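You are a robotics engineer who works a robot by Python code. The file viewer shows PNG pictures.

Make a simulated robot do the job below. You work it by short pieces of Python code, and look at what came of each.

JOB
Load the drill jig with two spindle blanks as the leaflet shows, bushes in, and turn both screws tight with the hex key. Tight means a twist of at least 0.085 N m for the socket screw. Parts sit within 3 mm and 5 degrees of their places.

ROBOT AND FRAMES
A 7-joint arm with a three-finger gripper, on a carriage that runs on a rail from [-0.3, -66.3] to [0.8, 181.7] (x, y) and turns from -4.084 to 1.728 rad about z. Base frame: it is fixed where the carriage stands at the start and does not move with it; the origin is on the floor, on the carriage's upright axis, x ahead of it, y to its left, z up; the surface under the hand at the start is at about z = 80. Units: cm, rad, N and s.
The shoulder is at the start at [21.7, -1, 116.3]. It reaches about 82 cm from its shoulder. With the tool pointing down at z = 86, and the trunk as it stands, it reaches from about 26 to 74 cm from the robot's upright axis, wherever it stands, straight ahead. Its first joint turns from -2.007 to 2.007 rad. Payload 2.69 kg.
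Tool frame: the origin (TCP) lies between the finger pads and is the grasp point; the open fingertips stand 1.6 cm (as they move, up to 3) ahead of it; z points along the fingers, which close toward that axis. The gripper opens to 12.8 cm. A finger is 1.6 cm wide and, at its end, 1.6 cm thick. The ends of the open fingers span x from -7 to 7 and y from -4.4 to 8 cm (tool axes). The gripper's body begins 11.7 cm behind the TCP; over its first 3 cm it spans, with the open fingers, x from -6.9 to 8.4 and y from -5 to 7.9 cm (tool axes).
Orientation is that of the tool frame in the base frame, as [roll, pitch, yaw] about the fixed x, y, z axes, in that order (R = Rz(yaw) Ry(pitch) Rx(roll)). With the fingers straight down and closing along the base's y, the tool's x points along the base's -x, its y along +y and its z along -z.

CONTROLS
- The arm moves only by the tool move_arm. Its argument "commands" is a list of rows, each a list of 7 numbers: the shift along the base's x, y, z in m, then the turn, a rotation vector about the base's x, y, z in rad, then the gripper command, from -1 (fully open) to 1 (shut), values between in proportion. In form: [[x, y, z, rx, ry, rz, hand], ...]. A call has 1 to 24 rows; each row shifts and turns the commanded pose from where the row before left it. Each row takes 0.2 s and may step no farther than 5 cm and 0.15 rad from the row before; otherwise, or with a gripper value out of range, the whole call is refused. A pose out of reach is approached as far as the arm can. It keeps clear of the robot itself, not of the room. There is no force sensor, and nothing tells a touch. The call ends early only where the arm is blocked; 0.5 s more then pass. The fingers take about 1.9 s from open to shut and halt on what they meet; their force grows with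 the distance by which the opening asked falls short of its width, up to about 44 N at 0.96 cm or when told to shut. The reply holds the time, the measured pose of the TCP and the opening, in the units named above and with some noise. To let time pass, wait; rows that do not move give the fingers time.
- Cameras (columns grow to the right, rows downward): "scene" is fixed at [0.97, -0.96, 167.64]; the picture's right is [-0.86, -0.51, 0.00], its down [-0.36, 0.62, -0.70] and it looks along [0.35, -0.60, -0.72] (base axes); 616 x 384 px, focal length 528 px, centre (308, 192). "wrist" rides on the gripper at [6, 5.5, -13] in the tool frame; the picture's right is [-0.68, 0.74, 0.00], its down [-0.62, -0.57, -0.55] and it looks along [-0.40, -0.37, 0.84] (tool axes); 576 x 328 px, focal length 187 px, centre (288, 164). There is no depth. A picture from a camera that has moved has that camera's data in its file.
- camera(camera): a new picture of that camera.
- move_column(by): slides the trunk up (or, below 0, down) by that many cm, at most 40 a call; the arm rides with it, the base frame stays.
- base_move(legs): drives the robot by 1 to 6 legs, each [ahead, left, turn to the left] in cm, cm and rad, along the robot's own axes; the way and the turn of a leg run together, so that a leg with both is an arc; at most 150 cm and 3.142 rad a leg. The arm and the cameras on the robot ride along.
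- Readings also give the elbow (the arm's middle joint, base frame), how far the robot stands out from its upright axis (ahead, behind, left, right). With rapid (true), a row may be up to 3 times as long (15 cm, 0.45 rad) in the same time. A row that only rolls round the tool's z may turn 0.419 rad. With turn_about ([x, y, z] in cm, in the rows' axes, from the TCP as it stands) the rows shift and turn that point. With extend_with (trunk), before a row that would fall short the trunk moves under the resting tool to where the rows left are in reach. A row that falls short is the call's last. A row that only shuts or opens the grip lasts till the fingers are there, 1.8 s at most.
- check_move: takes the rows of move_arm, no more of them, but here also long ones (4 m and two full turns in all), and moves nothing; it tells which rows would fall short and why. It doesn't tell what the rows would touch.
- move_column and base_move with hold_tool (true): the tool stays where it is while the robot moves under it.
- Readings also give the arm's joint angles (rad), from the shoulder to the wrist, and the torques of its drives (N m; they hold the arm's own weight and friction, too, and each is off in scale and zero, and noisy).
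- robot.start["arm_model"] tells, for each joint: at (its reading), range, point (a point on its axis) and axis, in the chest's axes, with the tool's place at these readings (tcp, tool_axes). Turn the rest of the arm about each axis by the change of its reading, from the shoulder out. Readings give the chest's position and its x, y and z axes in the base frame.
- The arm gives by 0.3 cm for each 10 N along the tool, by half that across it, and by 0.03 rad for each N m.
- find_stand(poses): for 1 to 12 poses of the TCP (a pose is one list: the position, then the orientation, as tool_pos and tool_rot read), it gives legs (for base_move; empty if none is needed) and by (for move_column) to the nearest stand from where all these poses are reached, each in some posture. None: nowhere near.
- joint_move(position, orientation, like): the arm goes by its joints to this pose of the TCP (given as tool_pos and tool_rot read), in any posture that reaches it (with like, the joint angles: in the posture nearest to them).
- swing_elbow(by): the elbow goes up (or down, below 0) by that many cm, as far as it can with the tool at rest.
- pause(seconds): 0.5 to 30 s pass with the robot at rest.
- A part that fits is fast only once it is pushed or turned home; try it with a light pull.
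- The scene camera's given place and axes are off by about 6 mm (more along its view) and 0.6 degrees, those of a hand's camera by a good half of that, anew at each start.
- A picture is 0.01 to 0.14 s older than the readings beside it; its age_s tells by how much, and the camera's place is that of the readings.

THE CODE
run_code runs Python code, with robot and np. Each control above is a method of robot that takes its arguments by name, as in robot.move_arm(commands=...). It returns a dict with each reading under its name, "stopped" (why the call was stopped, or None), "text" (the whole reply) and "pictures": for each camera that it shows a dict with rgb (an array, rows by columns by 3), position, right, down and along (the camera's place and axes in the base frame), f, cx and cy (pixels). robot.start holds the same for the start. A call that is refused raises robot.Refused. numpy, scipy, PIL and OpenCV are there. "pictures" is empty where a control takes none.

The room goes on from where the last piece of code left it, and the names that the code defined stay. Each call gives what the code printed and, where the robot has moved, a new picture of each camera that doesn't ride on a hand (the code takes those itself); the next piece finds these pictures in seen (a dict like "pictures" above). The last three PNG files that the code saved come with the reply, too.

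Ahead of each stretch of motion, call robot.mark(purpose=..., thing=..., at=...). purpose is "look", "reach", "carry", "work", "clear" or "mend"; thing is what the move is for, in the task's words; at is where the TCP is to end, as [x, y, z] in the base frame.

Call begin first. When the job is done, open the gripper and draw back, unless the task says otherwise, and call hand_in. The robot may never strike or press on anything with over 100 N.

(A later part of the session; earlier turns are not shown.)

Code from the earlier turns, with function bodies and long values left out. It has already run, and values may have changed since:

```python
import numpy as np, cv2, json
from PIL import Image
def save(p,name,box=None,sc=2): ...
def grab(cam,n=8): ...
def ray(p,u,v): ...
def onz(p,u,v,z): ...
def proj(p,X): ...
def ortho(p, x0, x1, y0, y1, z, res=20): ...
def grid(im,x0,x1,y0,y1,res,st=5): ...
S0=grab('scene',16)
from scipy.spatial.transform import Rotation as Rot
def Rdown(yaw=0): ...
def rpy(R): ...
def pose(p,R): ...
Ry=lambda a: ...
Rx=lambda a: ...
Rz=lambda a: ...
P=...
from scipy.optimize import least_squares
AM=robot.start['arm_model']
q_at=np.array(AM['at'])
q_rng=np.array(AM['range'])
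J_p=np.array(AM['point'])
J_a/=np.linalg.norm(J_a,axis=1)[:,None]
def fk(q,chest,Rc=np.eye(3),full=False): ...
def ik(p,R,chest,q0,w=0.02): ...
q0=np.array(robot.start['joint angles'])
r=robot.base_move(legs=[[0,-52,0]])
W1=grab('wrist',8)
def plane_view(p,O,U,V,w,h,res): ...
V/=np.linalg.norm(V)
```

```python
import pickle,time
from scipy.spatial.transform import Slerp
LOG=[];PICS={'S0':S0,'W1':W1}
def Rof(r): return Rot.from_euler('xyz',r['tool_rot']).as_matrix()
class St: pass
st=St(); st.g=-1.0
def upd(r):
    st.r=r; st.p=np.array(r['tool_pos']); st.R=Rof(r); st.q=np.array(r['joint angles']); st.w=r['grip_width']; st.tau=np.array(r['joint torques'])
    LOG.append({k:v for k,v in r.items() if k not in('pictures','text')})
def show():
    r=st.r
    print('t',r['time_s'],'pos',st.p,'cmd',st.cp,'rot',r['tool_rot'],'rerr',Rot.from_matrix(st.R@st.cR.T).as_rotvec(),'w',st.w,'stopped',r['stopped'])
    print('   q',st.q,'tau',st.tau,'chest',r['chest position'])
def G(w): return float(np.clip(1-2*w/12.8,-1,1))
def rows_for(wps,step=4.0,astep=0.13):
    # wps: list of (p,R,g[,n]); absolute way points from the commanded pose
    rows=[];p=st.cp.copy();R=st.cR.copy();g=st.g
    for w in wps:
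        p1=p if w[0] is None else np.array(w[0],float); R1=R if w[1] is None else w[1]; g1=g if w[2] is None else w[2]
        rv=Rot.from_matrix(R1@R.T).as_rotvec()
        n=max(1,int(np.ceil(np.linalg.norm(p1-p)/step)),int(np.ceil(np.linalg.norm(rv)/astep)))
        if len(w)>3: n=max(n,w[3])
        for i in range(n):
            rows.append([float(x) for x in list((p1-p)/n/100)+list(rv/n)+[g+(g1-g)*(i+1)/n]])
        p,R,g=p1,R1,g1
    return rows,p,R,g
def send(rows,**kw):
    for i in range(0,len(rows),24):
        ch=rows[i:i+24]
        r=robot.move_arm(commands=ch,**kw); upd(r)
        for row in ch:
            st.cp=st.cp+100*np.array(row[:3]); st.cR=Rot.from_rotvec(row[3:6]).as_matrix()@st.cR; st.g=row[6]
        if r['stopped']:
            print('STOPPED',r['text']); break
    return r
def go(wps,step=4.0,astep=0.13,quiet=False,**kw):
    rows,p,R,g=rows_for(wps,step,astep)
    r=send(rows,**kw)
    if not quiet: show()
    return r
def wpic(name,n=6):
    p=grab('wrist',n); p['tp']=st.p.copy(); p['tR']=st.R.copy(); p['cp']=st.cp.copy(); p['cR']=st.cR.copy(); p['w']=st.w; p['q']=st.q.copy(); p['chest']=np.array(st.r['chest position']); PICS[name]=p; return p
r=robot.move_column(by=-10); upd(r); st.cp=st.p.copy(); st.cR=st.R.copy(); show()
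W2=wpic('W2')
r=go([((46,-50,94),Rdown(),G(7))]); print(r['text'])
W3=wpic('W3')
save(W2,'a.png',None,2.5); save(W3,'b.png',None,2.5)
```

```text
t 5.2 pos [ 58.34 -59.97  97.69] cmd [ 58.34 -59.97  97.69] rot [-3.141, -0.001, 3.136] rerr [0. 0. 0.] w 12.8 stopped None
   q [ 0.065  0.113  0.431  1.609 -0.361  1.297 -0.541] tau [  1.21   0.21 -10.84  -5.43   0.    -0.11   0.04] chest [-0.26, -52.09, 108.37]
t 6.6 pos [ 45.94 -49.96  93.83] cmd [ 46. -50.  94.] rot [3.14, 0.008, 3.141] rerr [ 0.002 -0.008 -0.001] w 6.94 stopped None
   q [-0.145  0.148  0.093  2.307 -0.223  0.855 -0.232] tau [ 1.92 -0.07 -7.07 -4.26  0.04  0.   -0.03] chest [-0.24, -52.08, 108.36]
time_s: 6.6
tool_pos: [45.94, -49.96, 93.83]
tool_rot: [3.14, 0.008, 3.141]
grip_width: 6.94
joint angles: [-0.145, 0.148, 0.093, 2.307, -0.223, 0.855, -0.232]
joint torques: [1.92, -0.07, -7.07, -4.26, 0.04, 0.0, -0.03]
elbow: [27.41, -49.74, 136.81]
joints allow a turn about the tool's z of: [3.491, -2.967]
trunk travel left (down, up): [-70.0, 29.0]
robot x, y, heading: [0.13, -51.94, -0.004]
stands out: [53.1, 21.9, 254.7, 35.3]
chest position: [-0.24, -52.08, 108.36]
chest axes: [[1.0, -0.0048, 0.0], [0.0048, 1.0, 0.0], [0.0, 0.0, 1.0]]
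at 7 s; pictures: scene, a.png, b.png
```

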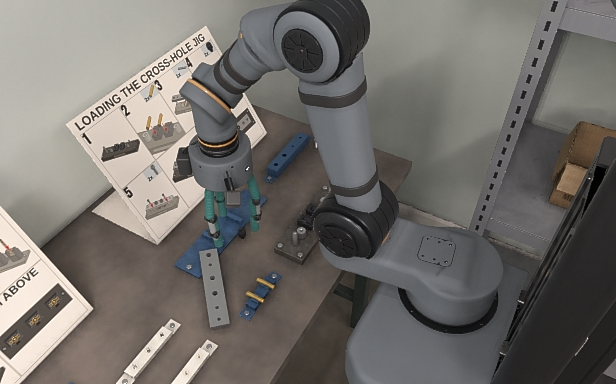

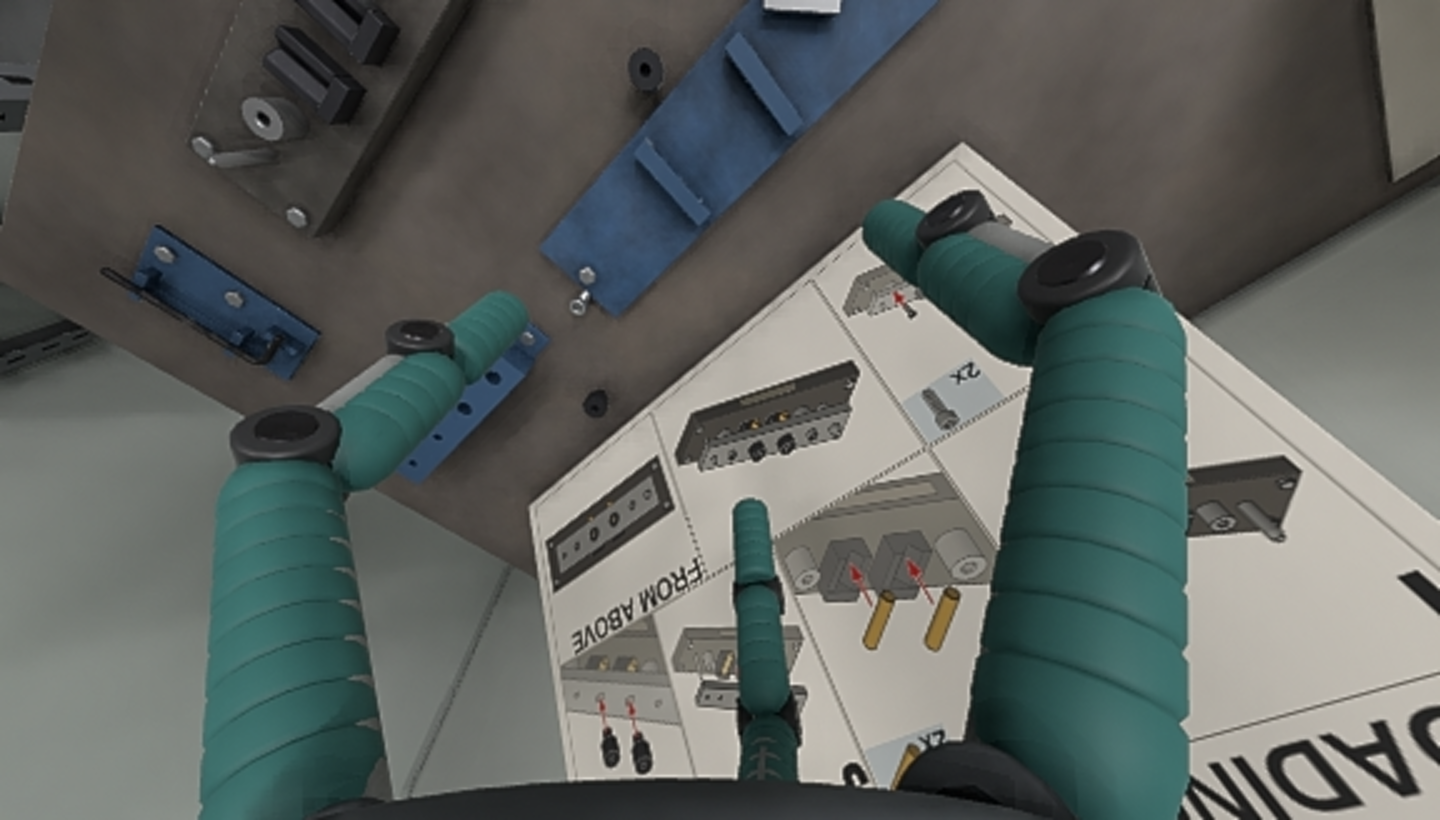

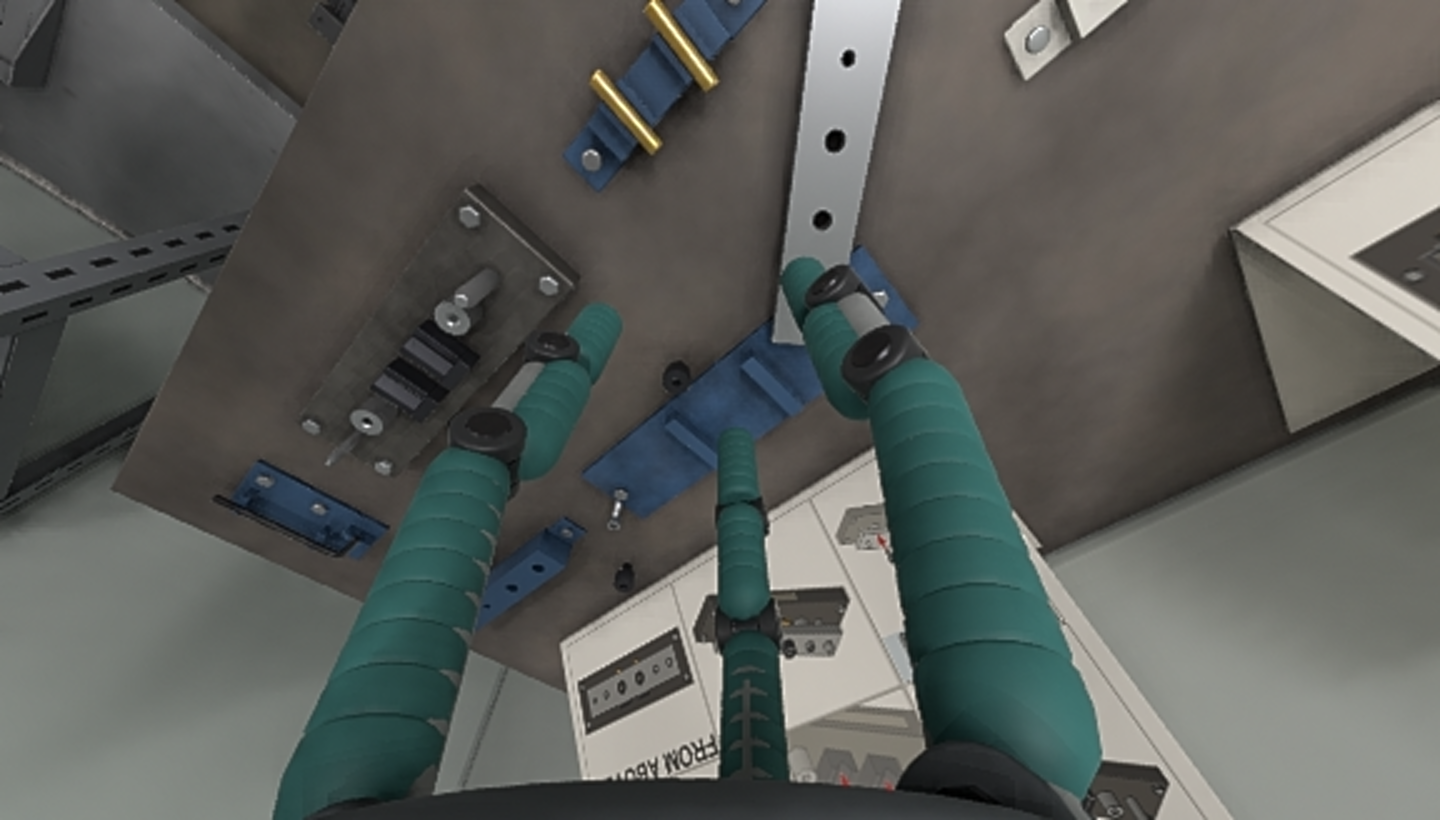

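```python
def crop(p,box,sc,marks=None,gridstep=10,gain=1.0,gamma=1.0):
    im=p['rgbf'] if 'rgbf' in p else p['rgb'].astype(float)
    im=im[box[1]:box[3],box[0]:box[2]].astype(np.float32)
    im=cv2.resize(im,None,fx=sc,fy=sc,interpolation=cv2.INTER_CUBIC)
    im=(255*np.clip(im*gain/255,0,1)**gamma).astype(np.uint8).copy()
    # pixel coordinates are continuous: pixel i spans i..i+1
    if gridstep:
        for u in range(-(-box[0]//gridstep)*gridstep,box[2],gridstep):
            c=int((u-box[0])*sc); cv2.line(im,(c,0),(c,8),(255,255,0),1); cv2.putText(im,str(u),(c-12,20),0,.38,(255,255,0),1)
        for v in range(-(-box[1]//gridstep)*gridstep,box[3],gridstep):
            c=int((v-box[1])*sc); cv2.line(im,(0,c),(8,c),(255,255,0),1); cv2.putText(im,str(v),(10,c+4),0,.38,(255,255,0),1)
    for m in (marks or []):
        uv,col=m[0],m[1]
        uv=np.atleast_2d(uv); pts=np.round((uv-np.array(box[:2]))*sc*16-8).astype(np.int32)
        if len(m)>2 and m[2]=='l': cv2.polylines(im,[pts],False,col,1,cv2.LINE_AA,4)
        else:
            for q in pts: cv2.circle(im,(int(q[0]),int(q[1])),28,col,-1,cv2.LINE_AA,4)
    return im
def sv(im,name): Image.fromarray(im).save(name)
sv(crop(W3,(200,0,380,200),6),'a.png')
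sv(crop(W3,(80,65,260,235),7,gamma=.8),'b.png')
sv(crop(W2,(30,0,280,200),5,gamma=.8),'c.png')
for n in('W1','W2','W3'):
    p=PICS[n]
    if 'tR' in p:
        print(n,p['tR'].T@(p['position']-p['tp']),p['tR'].T@p['right'],p['tR'].T@p['down'],p['tR'].T@p['along'])
```

```text
W2 [  6.064   5.509 -12.777] [-0.677  0.736 -0.002] [-0.615 -0.566 -0.549] [-0.405 -0.371  0.836]
W3 [  5.98    5.507 -12.939] [-0.676  0.737  0.   ] [-0.616 -0.565 -0.548] [-0.404 -0.371  0.836]
at 7 s; pictures: a.png, b.png, c.png
```

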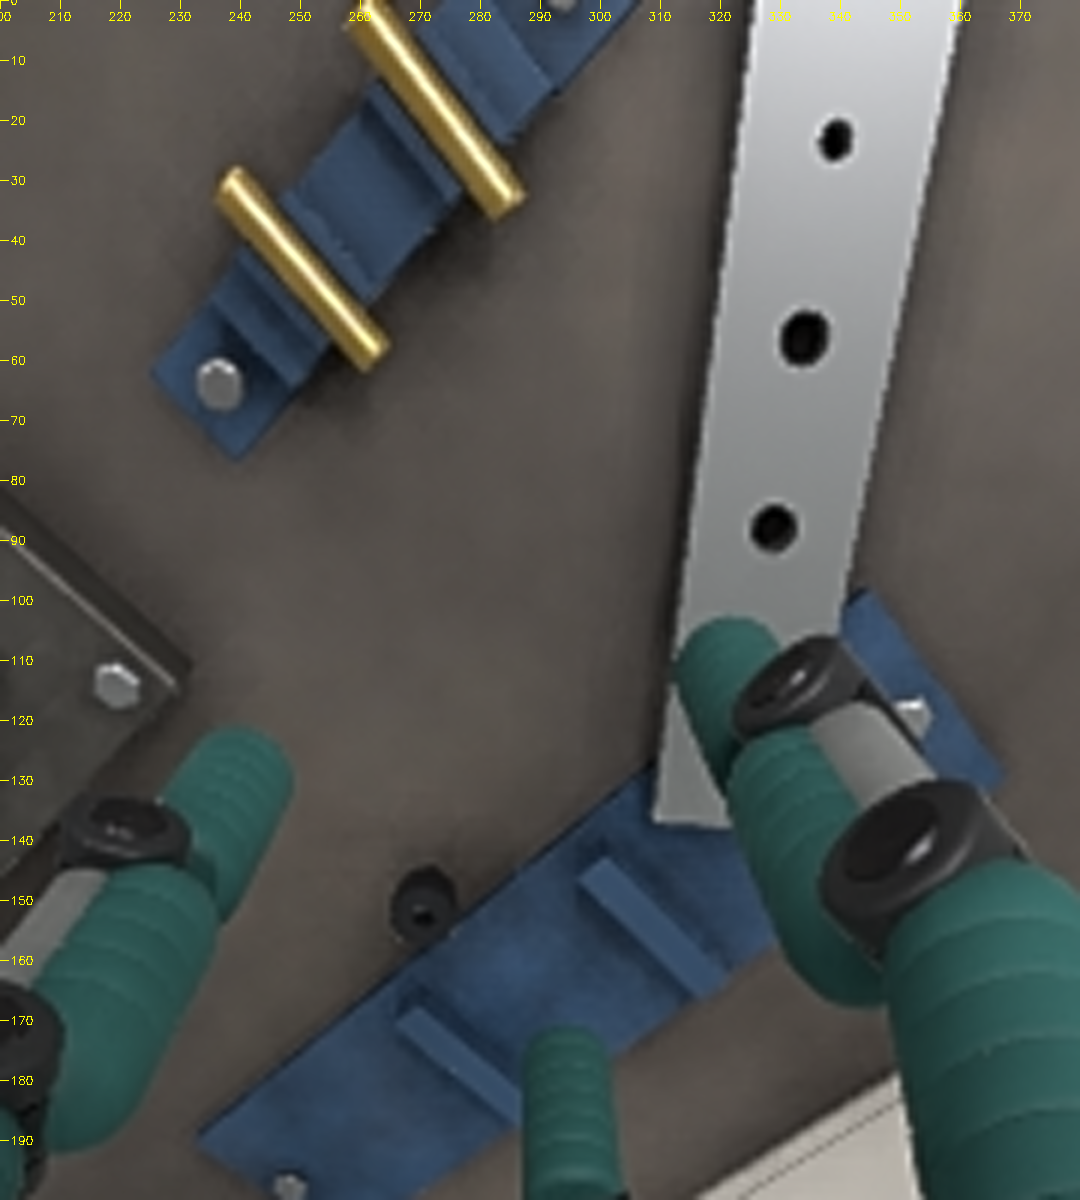

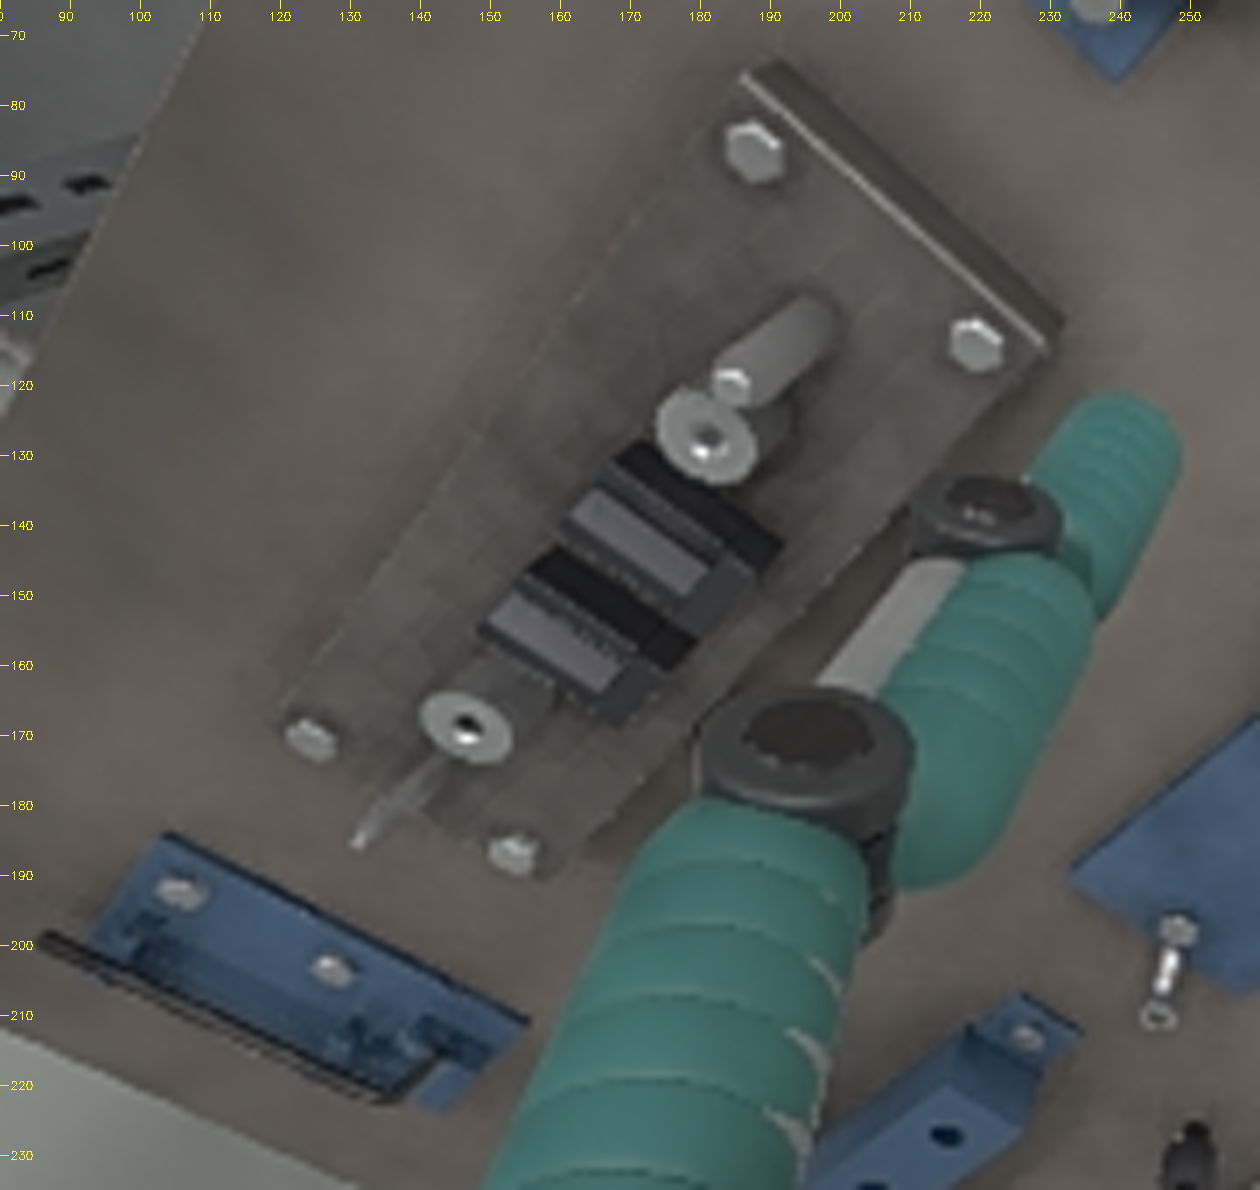

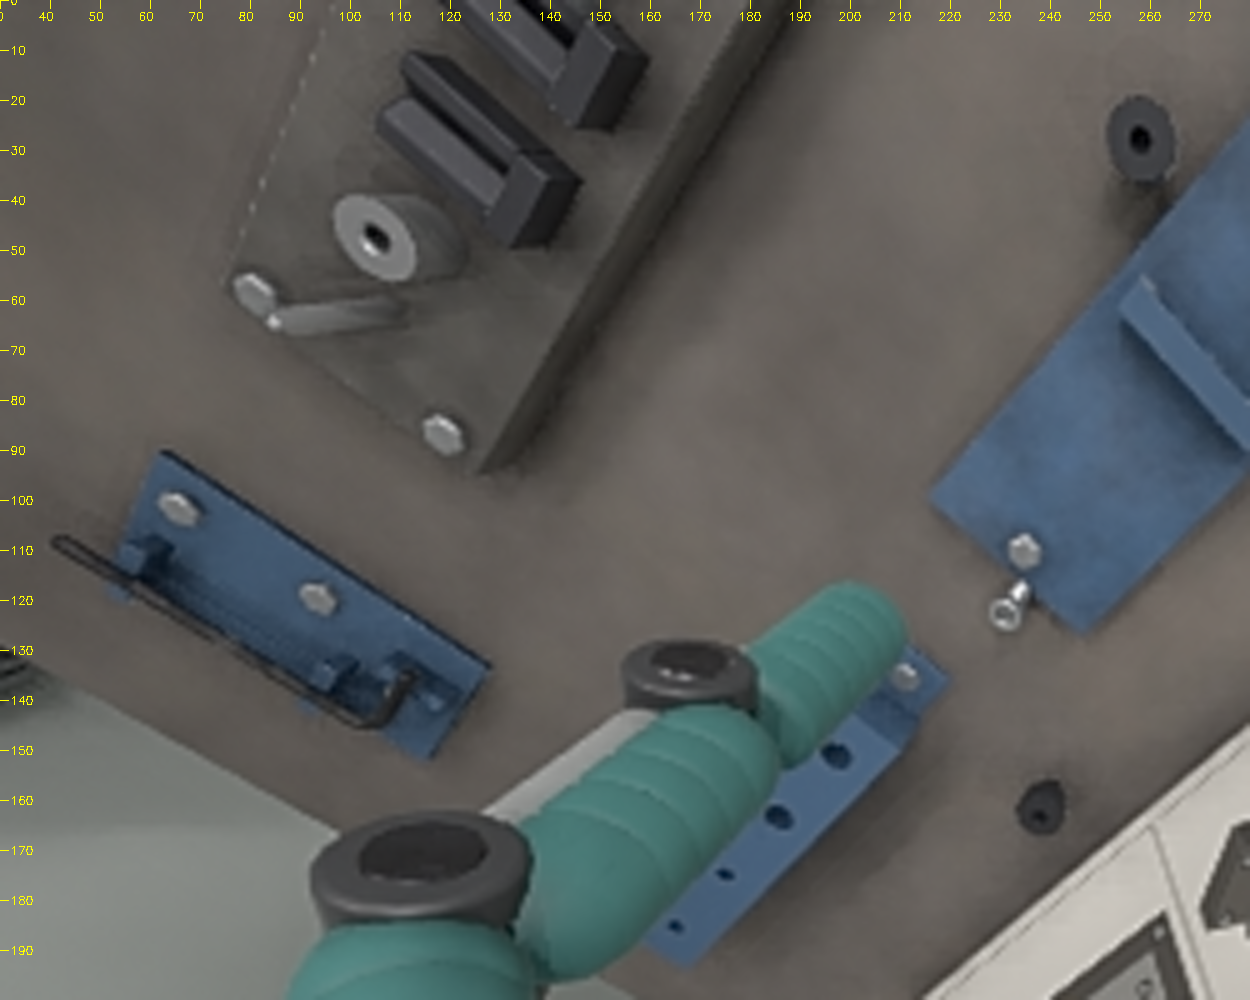

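```python
try:
    from skimage import measure
    print('skimage ok')
except Exception as e: print(e)
C0=np.array([6,5.5,-13.]); 
al=np.array([-6,-5.5,0.]);al/=np.linalg.norm(al)
RC0=np.array([[-0.6757,0.7372,0],[-0.6157,-0.5650,-0.5487],[-0.4045,-0.3708,0.836]])
u_,s_,vt=np.linalg.svd(RC0);RC0=u_@vt  # rows right,down,along in tool axes
def toolcam(c=np.zeros(6)):
    Rm=RC0@Rot.from_rotvec(c[3:]).as_matrix().T
    return dict(position=C0+c[:3],right=Rm[0],down=Rm[1],along=Rm[2],f=187.,cx=288.,cy=164.)
def rays(p,uv):
    uv=np.atleast_2d(uv)
    d=p['along']+p['right']*((uv[:,:1]-p['cx'])/p['f'])+p['down']*((uv[:,1:]-p['cy'])/p['f'])
    return d/np.linalg.norm(d,axis=1)[:,None]
def contours(F,level,up=8,box=None):
    if box is None: box=(0,0,F.shape[1],F.shape[0])
    f=cv2.resize(F[box[1]:box[3],box[0]:box[2]].astype(np.float32),None,fx=up,fy=up,interpolation=cv2.INTER_CUBIC)
    cs,_=cv2.findContours((f>level).astype(np.uint8),cv2.RETR_LIST,cv2.CHAIN_APPROX_NONE)
    return [(c[:,0,:]+.5)/up+np.array(box[:2]) for c in cs if len(c)>20]
def teal(p):
    im=p['rgbf']; return (im[...,1]-im[...,0])-0.6*np.maximum(im[...,2]-im[...,1],0)
for n in('W2','W3'):
    cs=contours(teal(PICS[n]),22)
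    sv(crop(PICS[n],(170,70,400,260),6,[(c,(255,0,0),'l') for c in cs]),n+'.png')
```

```text
No module named 'skimage'
at 7 s; pictures: W2.png, W3.png
```

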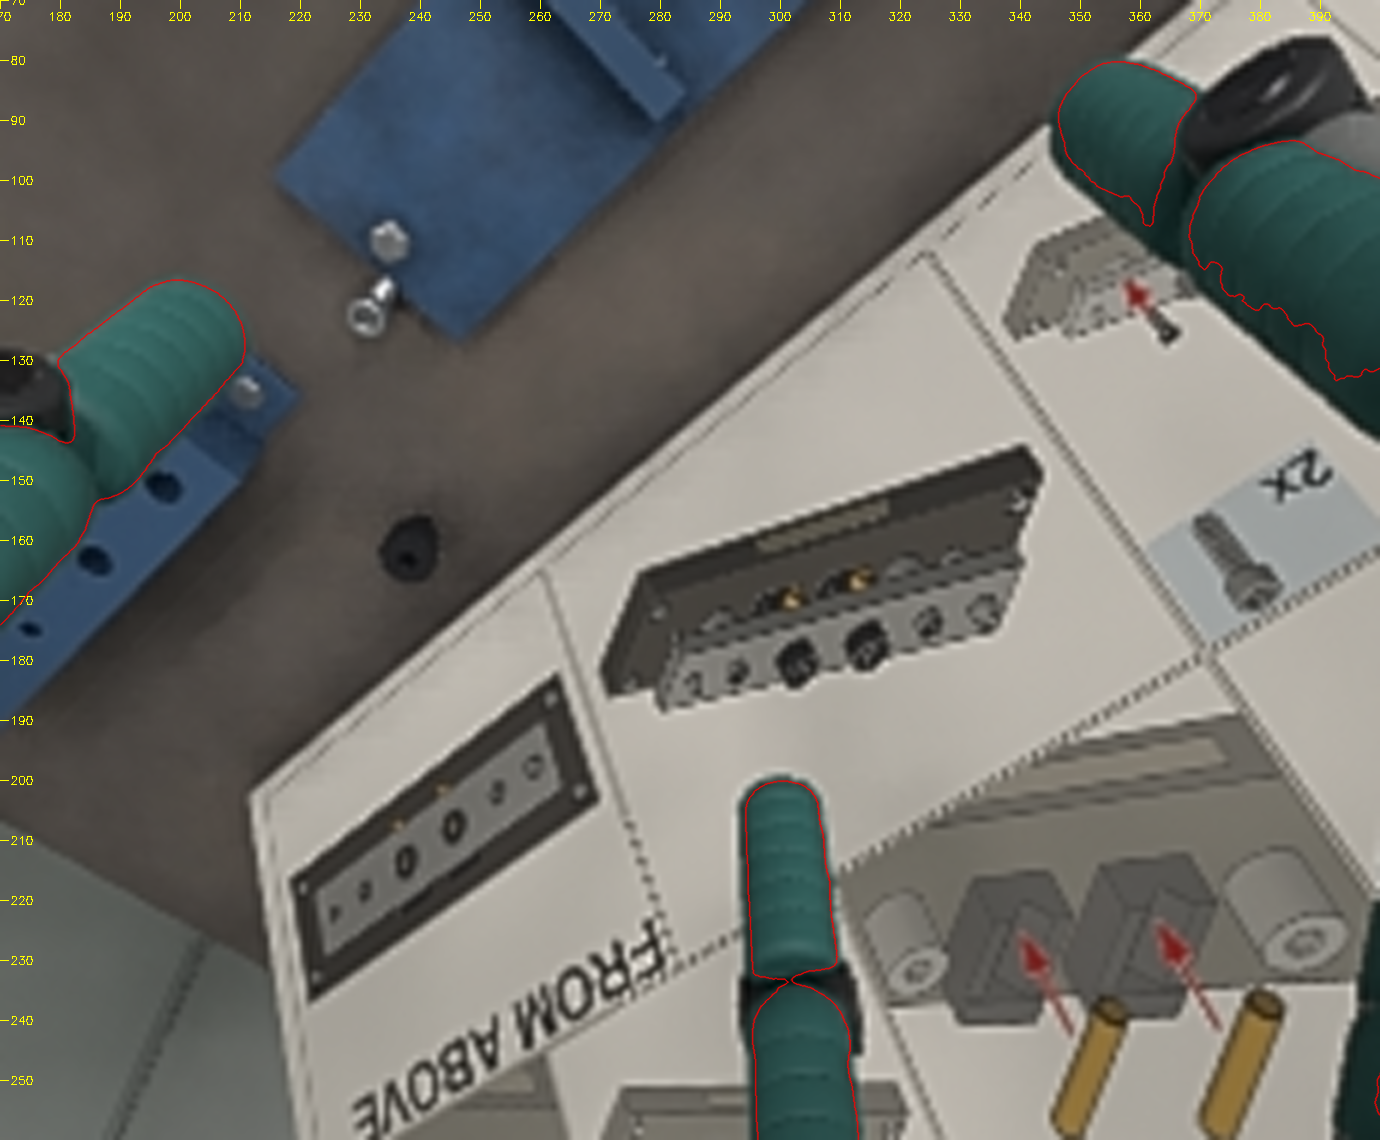

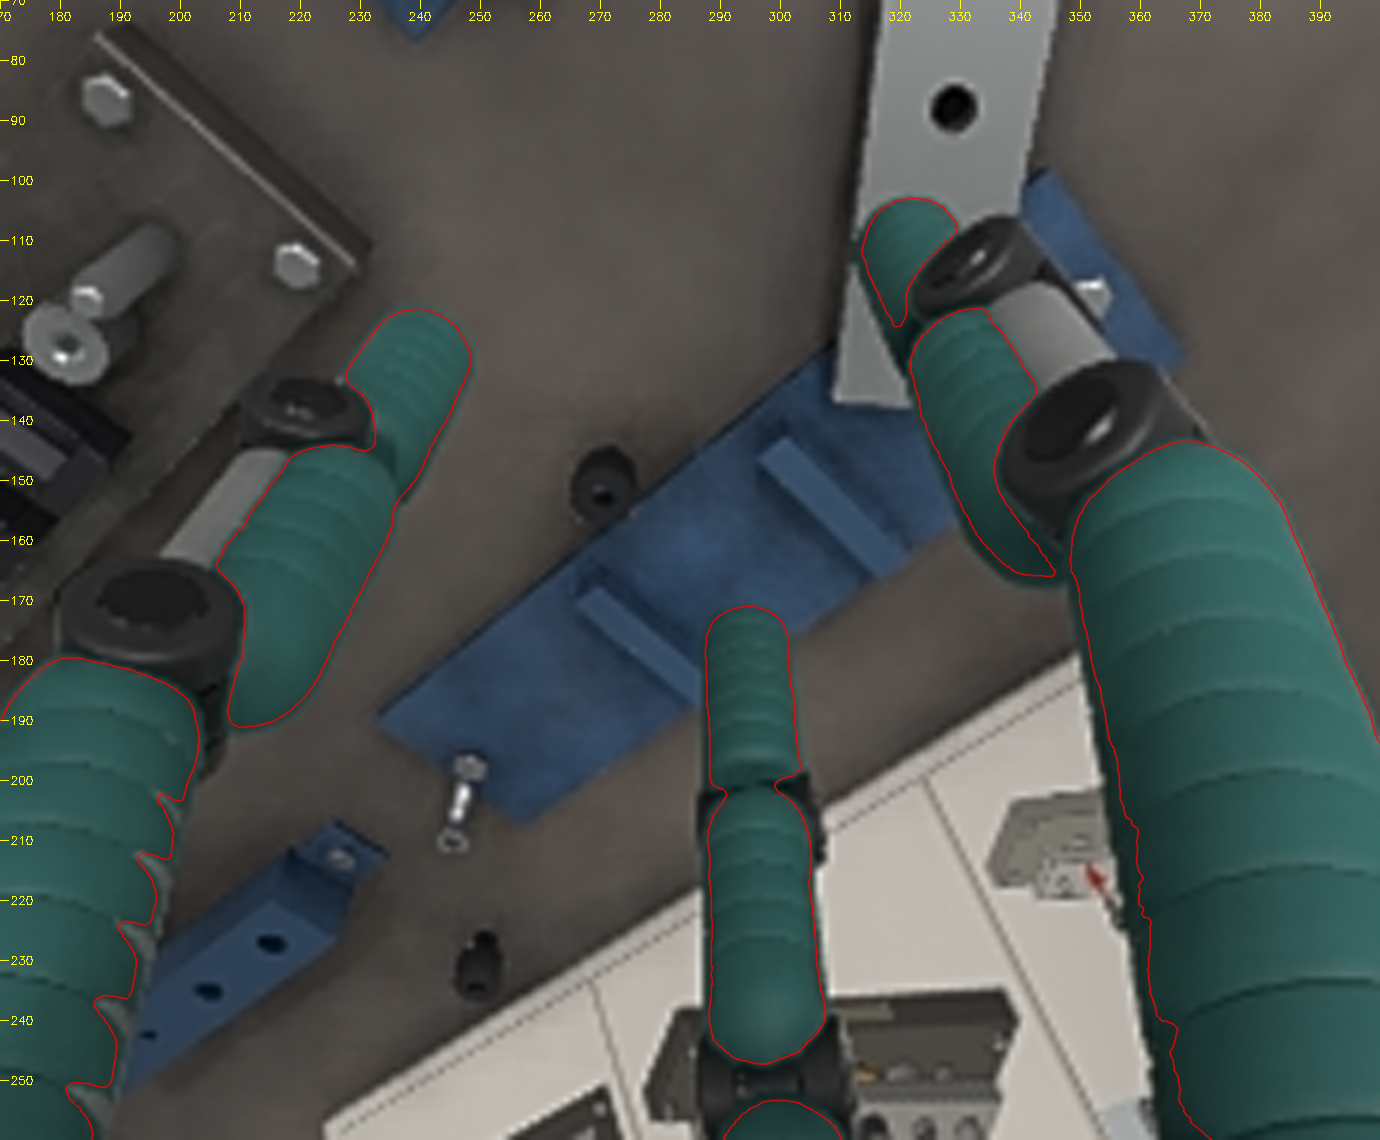

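```python
FANG=np.radians([90,-30,210])
def cap_res(cam,uv,a,b,rad):
    d=rays(cam,uv);o=cam['position']
    ts=np.linspace(0,1,81)[:,None]; P=a+(b-a)*ts
    v=P[None]-o; cr=np.cross(v,d[:,None]); D=np.linalg.norm(cr,axis=2)
    return D.min(1)-rad
def tipcont(p,boxes,level=14):
    cs=np.vstack(contours(teal(p),level,box=(150,60,420,260)))
    out=[]
    for bl in boxes:
        m=np.zeros(len(cs),bool)
        for b in bl: m|=(cs[:,0]>b[0])&(cs[:,0]<b[2])&(cs[:,1]>b[1])&(cs[:,1]<b[3])
        out.append(cs[m][::4])
    return out
TC={'W2':tipcont(PICS['W2'],[[(340,75,364,100)],[(184,110,215,128),(195,128,215,146)],[(288,195,315,226)]]),
    'W3':tipcont(PICS['W3'],[[(308,98,327,112),(308,112,318,123)],[(229,115,252,130),(238,130,252,148)],[(283,165,308,195)]])}
def fres(x,names,free_cam=True):
    cam=toolcam(x[:6]);res=[x[:3]/0.35*0.03,x[3:6]/0.006*0.03]
    rad=x[6]
    for i,n in enumerate(names):
        r_,z_,lean=x[7+3*i:10+3*i]
        for k in range(3):
            e=np.array([np.cos(FANG[k]),np.sin(FANG[k]),0])
            a=e*r_+np.array([0,0,z_]); b=a+3*(np.sin(lean)*e-np.cos(lean)*np.array([0,0,1]))
            rr=cap_res(cam,TC[n][k],a,b,rad); res.append(rr/np.sqrt(len(rr))*3)
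    return np.concatenate(res)
x0=np.r_[np.zeros(6),0.8,7.2,0.8,0,4.3,2,0]
s=least_squares(fres,x0,args=(['W2','W3'],)); print(s.x,np.sqrt(np.mean(s.fun**2)),s.cost)
```

```text
[-0.869 -0.535 -0.    -0.006  0.002  0.003  0.69   6.524  0.157 -0.006  3.867  1.414  0.019] 0.01052430426696234 0.030570030563794065
at 7 s; pictures: none, as the robot has not moved
```

```python
sv(crop(S0,(170,235,330,335),8),'a.png')
sv(crop(S0,(225,125,385,270),8),'b.png')
sv(crop(W1,(90,0,330,170),6,gamma=.8),'c.png')
```

```text
at 7 s; pictures: a.png, b.png, c.png
```

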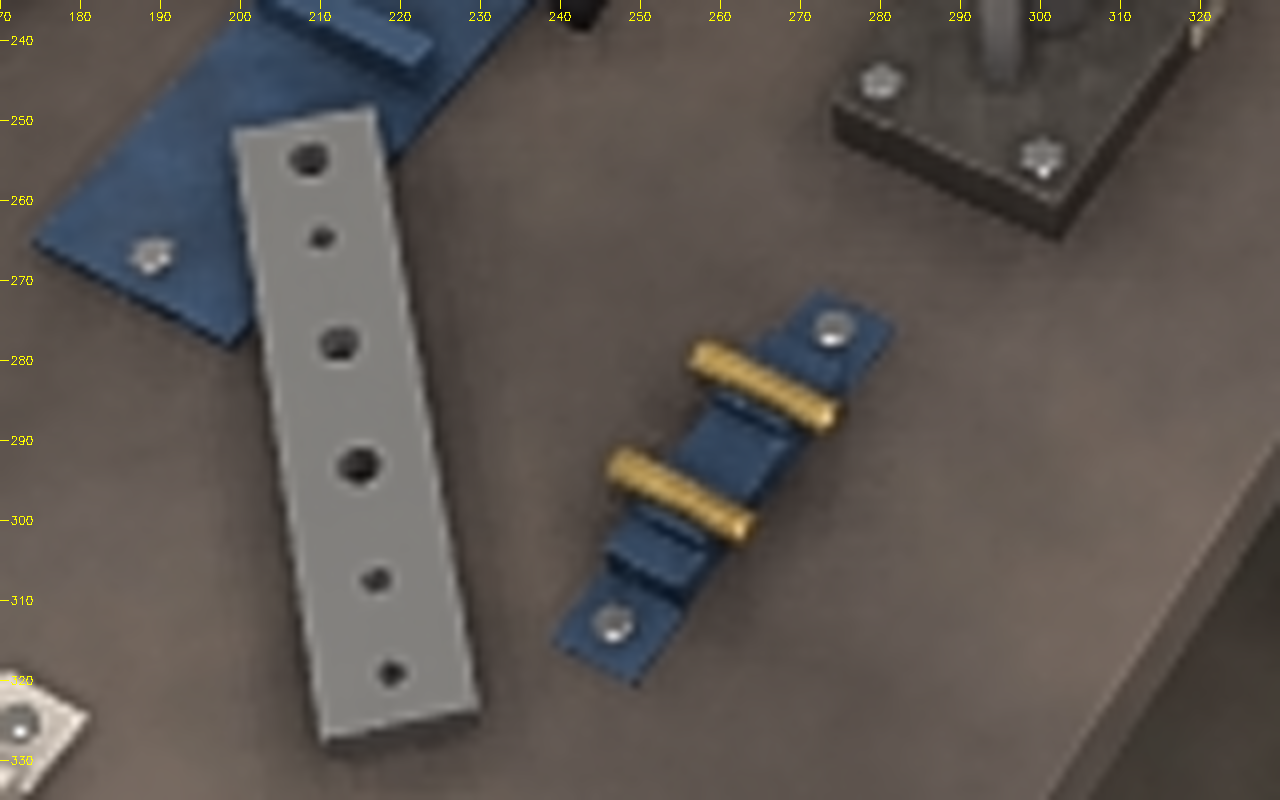

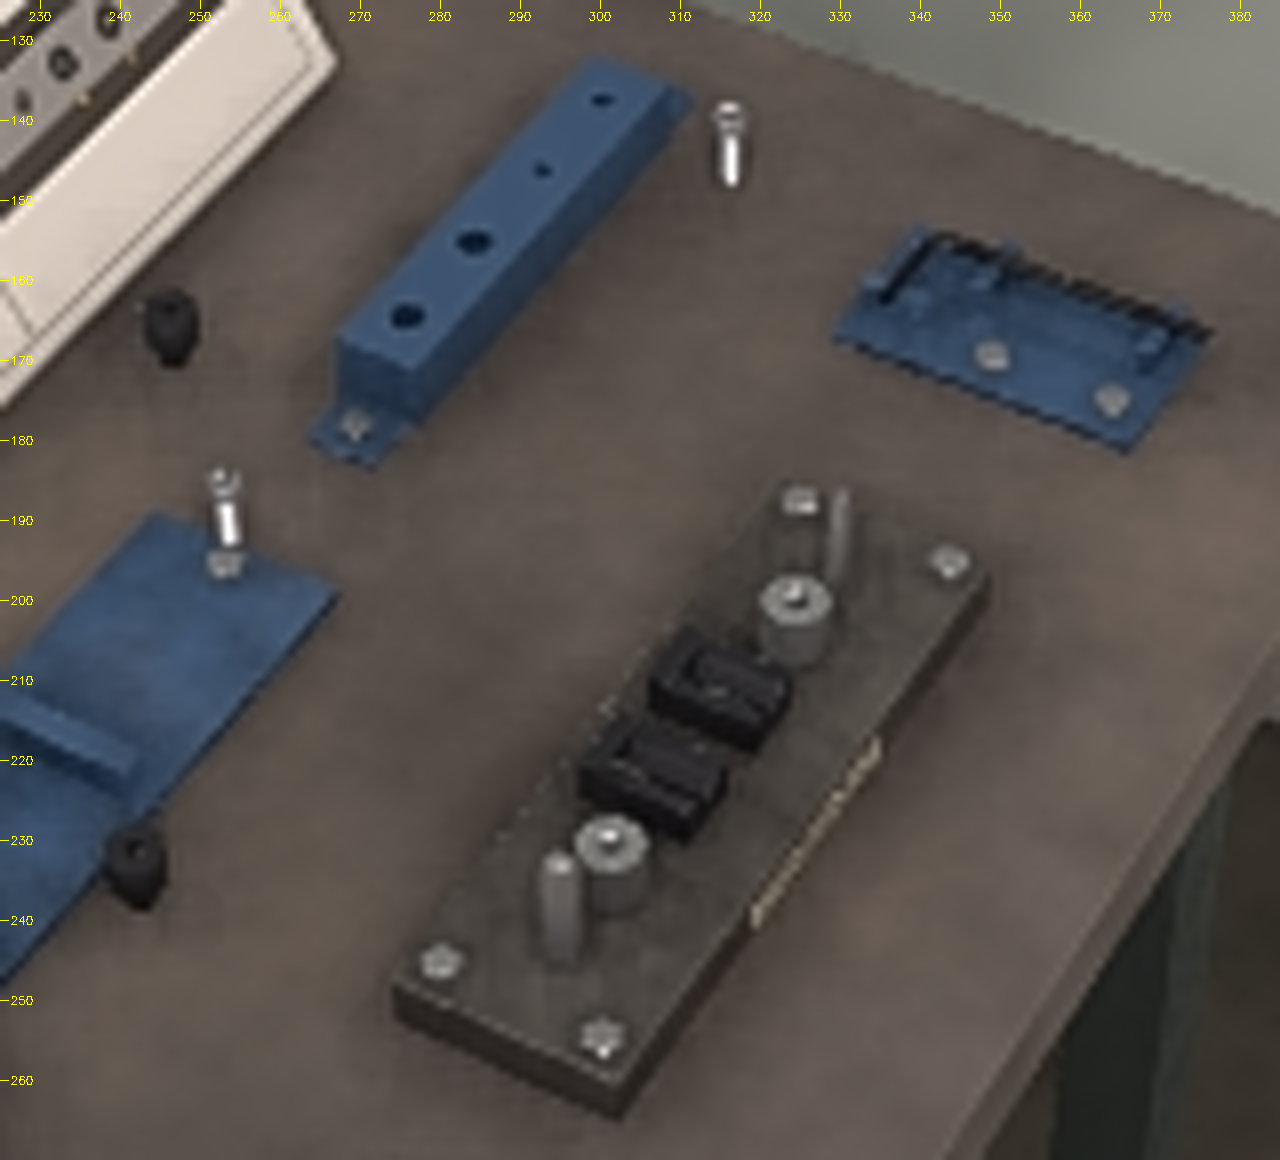

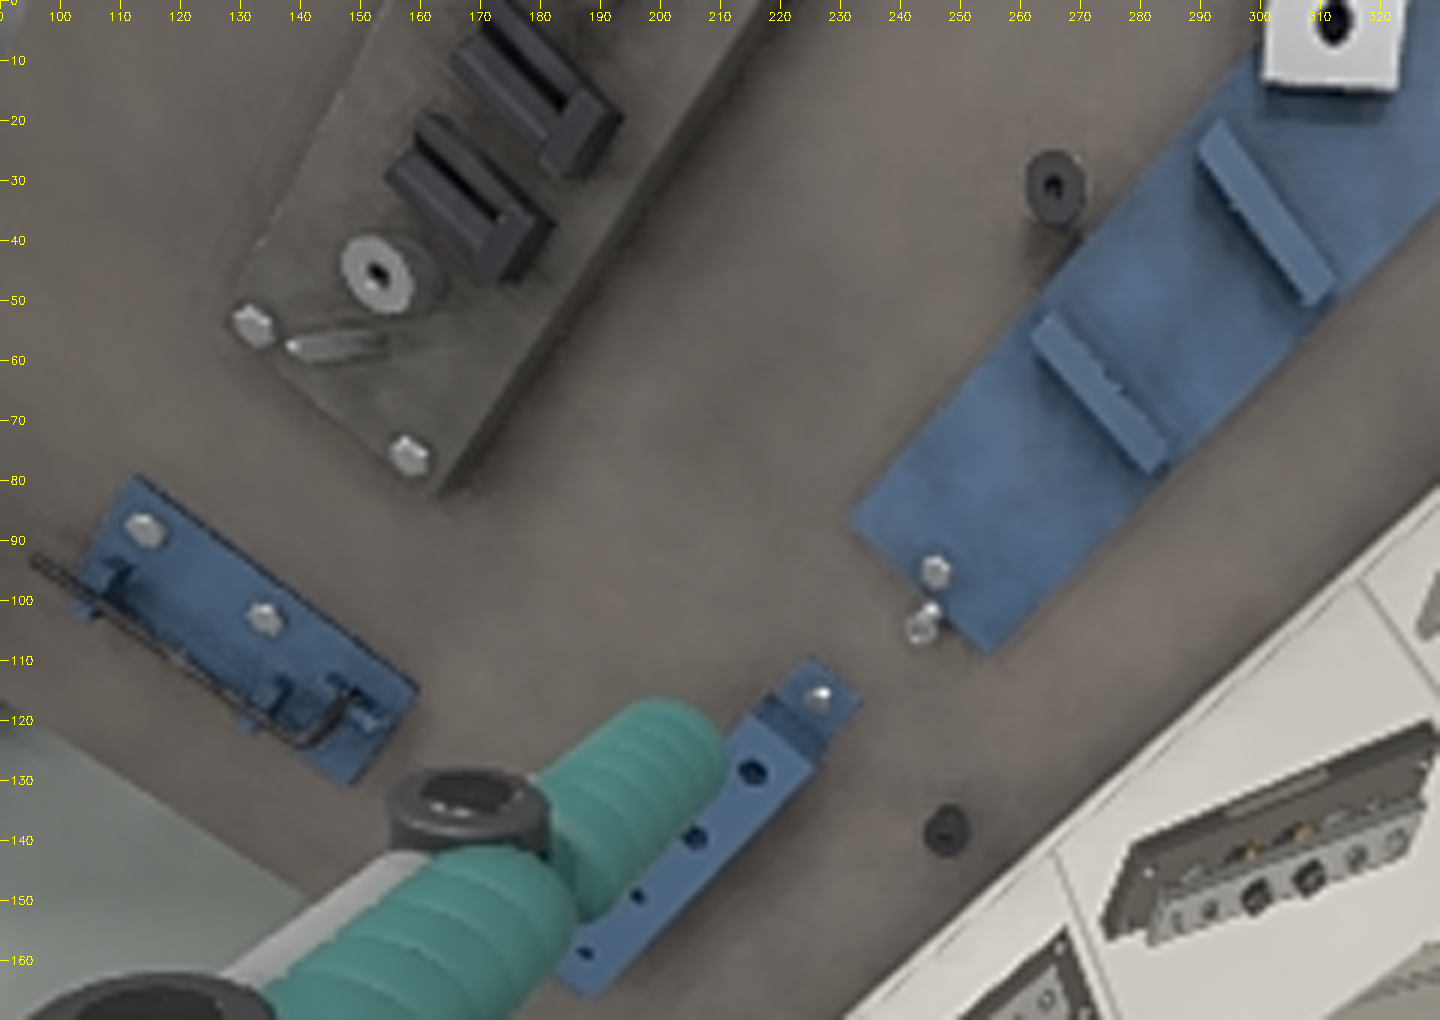

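```python
OBS={}
def add(pic,box,sc,**kw):
    for k,(a,b) in kw.items(): OBS[(pic,k)]=np.array([box[0]+a/sc,box[1]+b/sc])
add('S0',(170,235),8,jBL=(881,80),jFL=(1042,157),rR=(833,328),rL=(613,623),pL=(151,255),ph1=(309,159),ph2=(321,238),ph3=(339,343),ph4=(358,465),ph5=(376,580),ph6=(392,673),b1B=(695,354),b1F=(832,417),b2B=(613,460),b2F=(747,527))
add('S0',(225,125),8,jBR=(800,500),jFR=(949,560),postR=(796,599),postL=(611,841),dowR=(841,491),dowL=(559,860),kB=(992,355),kF=(1112,400),pR=(225,563),bL=(355,425),h1=(407,316),h2=(474,242),h3=(542,171),h4=(601,100),bush1=(133,849),bush2=(170,306),scr1=(223,479),scr2=(729,111),keyF=(1212,334),keyS=(883,302))
add('W1',(90,0),6,jFR=(253,326),jBR=(409,455),postR=(377,274),dowR=(292,346),kF=(145,529),kB=(265,619),pR=(935,571),bL=(817,697),h1=(752,773),h3=(638,896),h4=(586,954),bush1=(1054,186),bush2=(946,833),scr1=(920,628),ph1=(1334,21),keyF=(33,561),keyS=(350,693))
add('W2',(30,0),5,jFR=(254,292),jBR=(443,434),postR=(375,237),dowR=(273,321),kF=(179,508),kB=(317,598),pR=(1024,550),bL=(904,676),h1=(836,756),h2=(778,818),h3=(725,874),h4=(675,926),bush1=(1140,139),bush2=(1040,814),scr1=(1005,615),keyF=(56,541),keyS=(405,676))
add('W3',(80,65),7,jFL=(755,151),jBL=(976,344),jFR=(311,739),jBR=(513,853),postL=(706,438),postR=(466,727),dowL=(731,385),dowR=(358,841),kF=(181,891),kB=(332,969),pR=(1177,930),bL=(1026,1036),h1=(946,1137),scr1=(1157,1018),keyF=(42,937),keyS=(444,1052))
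add('W3',(200,0),6,rR=(220,384),ph5=(836,140),ph4=(804,338),ph3=(774,528),bush1=(422,914),b1F=(228,179),b1B=(376,358),b2B=(511,207))
W1['tp']=np.array([58.33,-60.03,107.61]);W1['tR']=Rot.from_euler('xyz',[-3.141,-0.001,3.136]).as_matrix()
def toolpose_from_cam(p):
    Rw=np.array([p['right'],p['down'],p['along']]); u,s_,vt=np.linalg.svd(Rw);Rw=u@vt
    R=Rw.T@RC0; return p['position']-R@C0,R
def pose_prior(p):
    a,Ra=toolpose_from_cam(p)
    R=Rot.from_matrix(np.array([Ra,p['tR']])).mean().as_matrix()
    return (a+p['tp'])/2,R
def wcam(tp,tR,c):
    tc=toolcam(c)
    return dict(position=tp+tR@tc['position'],right=tR@tc['right'],down=tR@tc['down'],along=tR@tc['along'],f=187.,cx=288.,cy=164.)
def scam(c):
    Rm=Rot.from_rotvec(c[3:]).as_matrix()
    return dict(position=S0['position']+c[:3],right=Rm@S0['right'],down=Rm@S0['down'],along=Rm@S0['along'],f=527.5,cx=308.,cy=192.)
def tri(cams,uvs):
    A=np.zeros((3,3));b=np.zeros(3)
    for c,uv in zip(cams,uvs):
        d=rays(c,uv)[0];M=np.eye(3)-np.outer(d,d);A+=M;b+=M@c['position']
    return np.linalg.solve(A,b)
LM={};CAL=dict(w=np.array([-.37,-.05,-.3,-0.006,0.002,0.003]),s=np.zeros(6));EXTRA=[]
def bundle(verbose=True,wprior=None):
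    names=sorted({k for _,k in OBS if sum(1 for p,kk in OBS if kk==k)>=2})
    pics=sorted({p for p,k in OBS if p[0]!='S' and k in names})
    pri={p:pose_prior(PICS[p]) for p in pics}
    X0=[]
    for k in names:
        if k in LM: X0.append(LM[k])
        else:
            ps=[p for p,kk in OBS if kk==k]; X0.append(tri([PICS[p] for p in ps],[OBS[(p,k)] for p in ps]))
    idx={p:[i for i,k in enumerate(names) if (p,k) in OBS] for p in {p for p,k in OBS}}
    uv={p:np.array([OBS[(p,names[i])] for i in idx[p]]) for p in idx if idx[p]}
    def unpack(x):
        cams={}
        for j,p in enumerate(pics):
            d=x[12+6*j:18+6*j]; tp=pri[p][0]+d[:3]; tR=Rot.from_rotvec(d[3:]).as_matrix()@pri[p][1]
            cams[p]=wcam(tp,tR,x[:6]); cams[p]['tp']=tp;cams[p]['tR']=tR
        for p in idx:
            if p[0]=='S': cams[p]=scam(x[6:12])
        return cams,x[12+6*len(pics):].reshape(-1,3)
    def f(x):
        cams,X=unpack(x)
        res=[(x[:6]-WPRI[0])/WPRI[1],x[6:9]/0.7,x[9:12]/0.01]
        d=x[12:12+6*len(pics)].reshape(-1,6); res+=[(d[:,:3]/0.05).ravel(),(d[:,3:]/0.001).ravel()]
        for p in uv: res.append(((proj(cams[p],X[idx[p]])-uv[p])/0.25).ravel())
        return np.concatenate(res)
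    x0=np.r_[CAL['w'],CAL['s'],np.zeros(6*len(pics)),np.ravel(X0)]
    s=least_squares(f,x0,loss='soft_l1',f_scale=2,x_scale='jac')
    cams,X=unpack(s.x); CAL['w']=s.x[:6];CAL['s']=s.x[6:12]
    for k,x in zip(names,X): LM[k]=x
    for p in cams: PICS[p]['cam']=cams[p]
    cov=np.linalg.pinv(s.jac.T@s.jac)
    print('wrist',CAL['w'],'+-',np.sqrt(np.diag(cov))[:6],'\nscene',CAL['s'])
    for j,p in enumerate(pics):
        e=proj(cams[p],X[idx[p]])-uv[p]; 
        if verbose or j>=len(pics)-3: print(p,'d',s.x[12+6*j:18+6*j],'rms %.2f'%np.sqrt((e**2).mean()),[(names[i],np.round(ee,1).tolist()) for i,ee in zip(idx[p],e) if abs(ee).max()>0.7])
    if verbose:
        for k in names: print(k,LM[k],end='; ')
WPRI=(np.array([-.37,-.05,-.2,0,0,0]),np.array([.15,.15,.35,.006,.006,.006]))
bundle()
```

```text
wrist [-0.381 -0.051 -0.294  0.    -0.003  0.   ] +- [0.148 0.147 0.326 0.004 0.004 0.004] 
scene [-0.191  0.047 -0.347 -0.002 -0.008 -0.011]
W1 d [-0.006  0.025 -0.027  0.001 -0.    -0.001] rms 0.10 []
W2 d [ 0.04  -0.033 -0.012  0.001 -0.001  0.001] rms 0.19 [('keyS', [0.9, -0.3])]
W3 d [-0.032  0.007  0.044 -0.002  0.001 -0.   ] rms 0.12 []
b1B [ 39.795 -47.969  81.454]; b1F [ 35.936 -47.879  81.586]; b2B [ 39.796 -44.305  81.594]; bL [ 53.781 -73.975  80.45 ]; bush1 [ 49.278 -56.325  81.845]; bush2 [ 60.242 -73.816  82.329]; dowL [ 37.81  -59.149  85.204]; dowR [ 37.786 -74.22   85.227]; h1 [ 53.863 -77.125  82.294]; h2 [ 53.859 -80.909  82.303]; h3 [ 53.839 -84.824  82.167]; h4 [ 53.829 -88.455  82.375]; jBL [ 40.251 -57.12   81.86 ]; jBR [ 40.179 -76.371  81.892]; jFL [ 35.401 -57.122  81.785]; jFR [ 35.352 -76.3    81.979]; kB [ 38.749 -85.942  80.501]; kF [ 34.755 -85.869  80.524]; keyF [ 33.009 -88.92   81.46 ]; keyS [ 42.279 -85.573  81.5  ]; pR [ 53.849 -67.229  80.671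]; ph1 [ 51.883 -48.152  81.251]; ph3 [ 47.914 -44.02   81.071]; ph4 [ 45.381 -41.433  80.985]; ph5 [ 43.142 -39.118  80.856]; postL [ 37.834 -61.748  83.274]; postR [ 37.802 -71.742  83.307]; rR [ 37.852 -50.937  80.232]; scr1 [ 54.658 -68.512  82.525];
at 7 s; pictures: none, as the robot has not moved
```

```python
r=go([((37.87,-48.35,89.5),Rdown(),G(2.8))])
W4=wpic('W4')
sv(crop(W4,(0,0,576,328),2.5,gridstep=20),'a.png')
sv(crop(W4,(220,40,360,170),9,gamma=.8),'b.png')
```

```text
t 8.0 pos [ 37.93 -48.4   89.29] cmd [ 37.87 -48.35  89.5 ] rot [3.141, 0.003, 3.139] rerr [ 0.001 -0.003 -0.003] w 2.78 stopped None
   q [-0.602  0.862  0.099  2.581 -0.134  0.531 -0.4  ] tau [ 0.7  -0.12 -6.17 -3.53 -0.15  0.08  0.05] chest [-0.23, -52.12, 108.32]
at 8 s; pictures: scene, a.png, b.png
```

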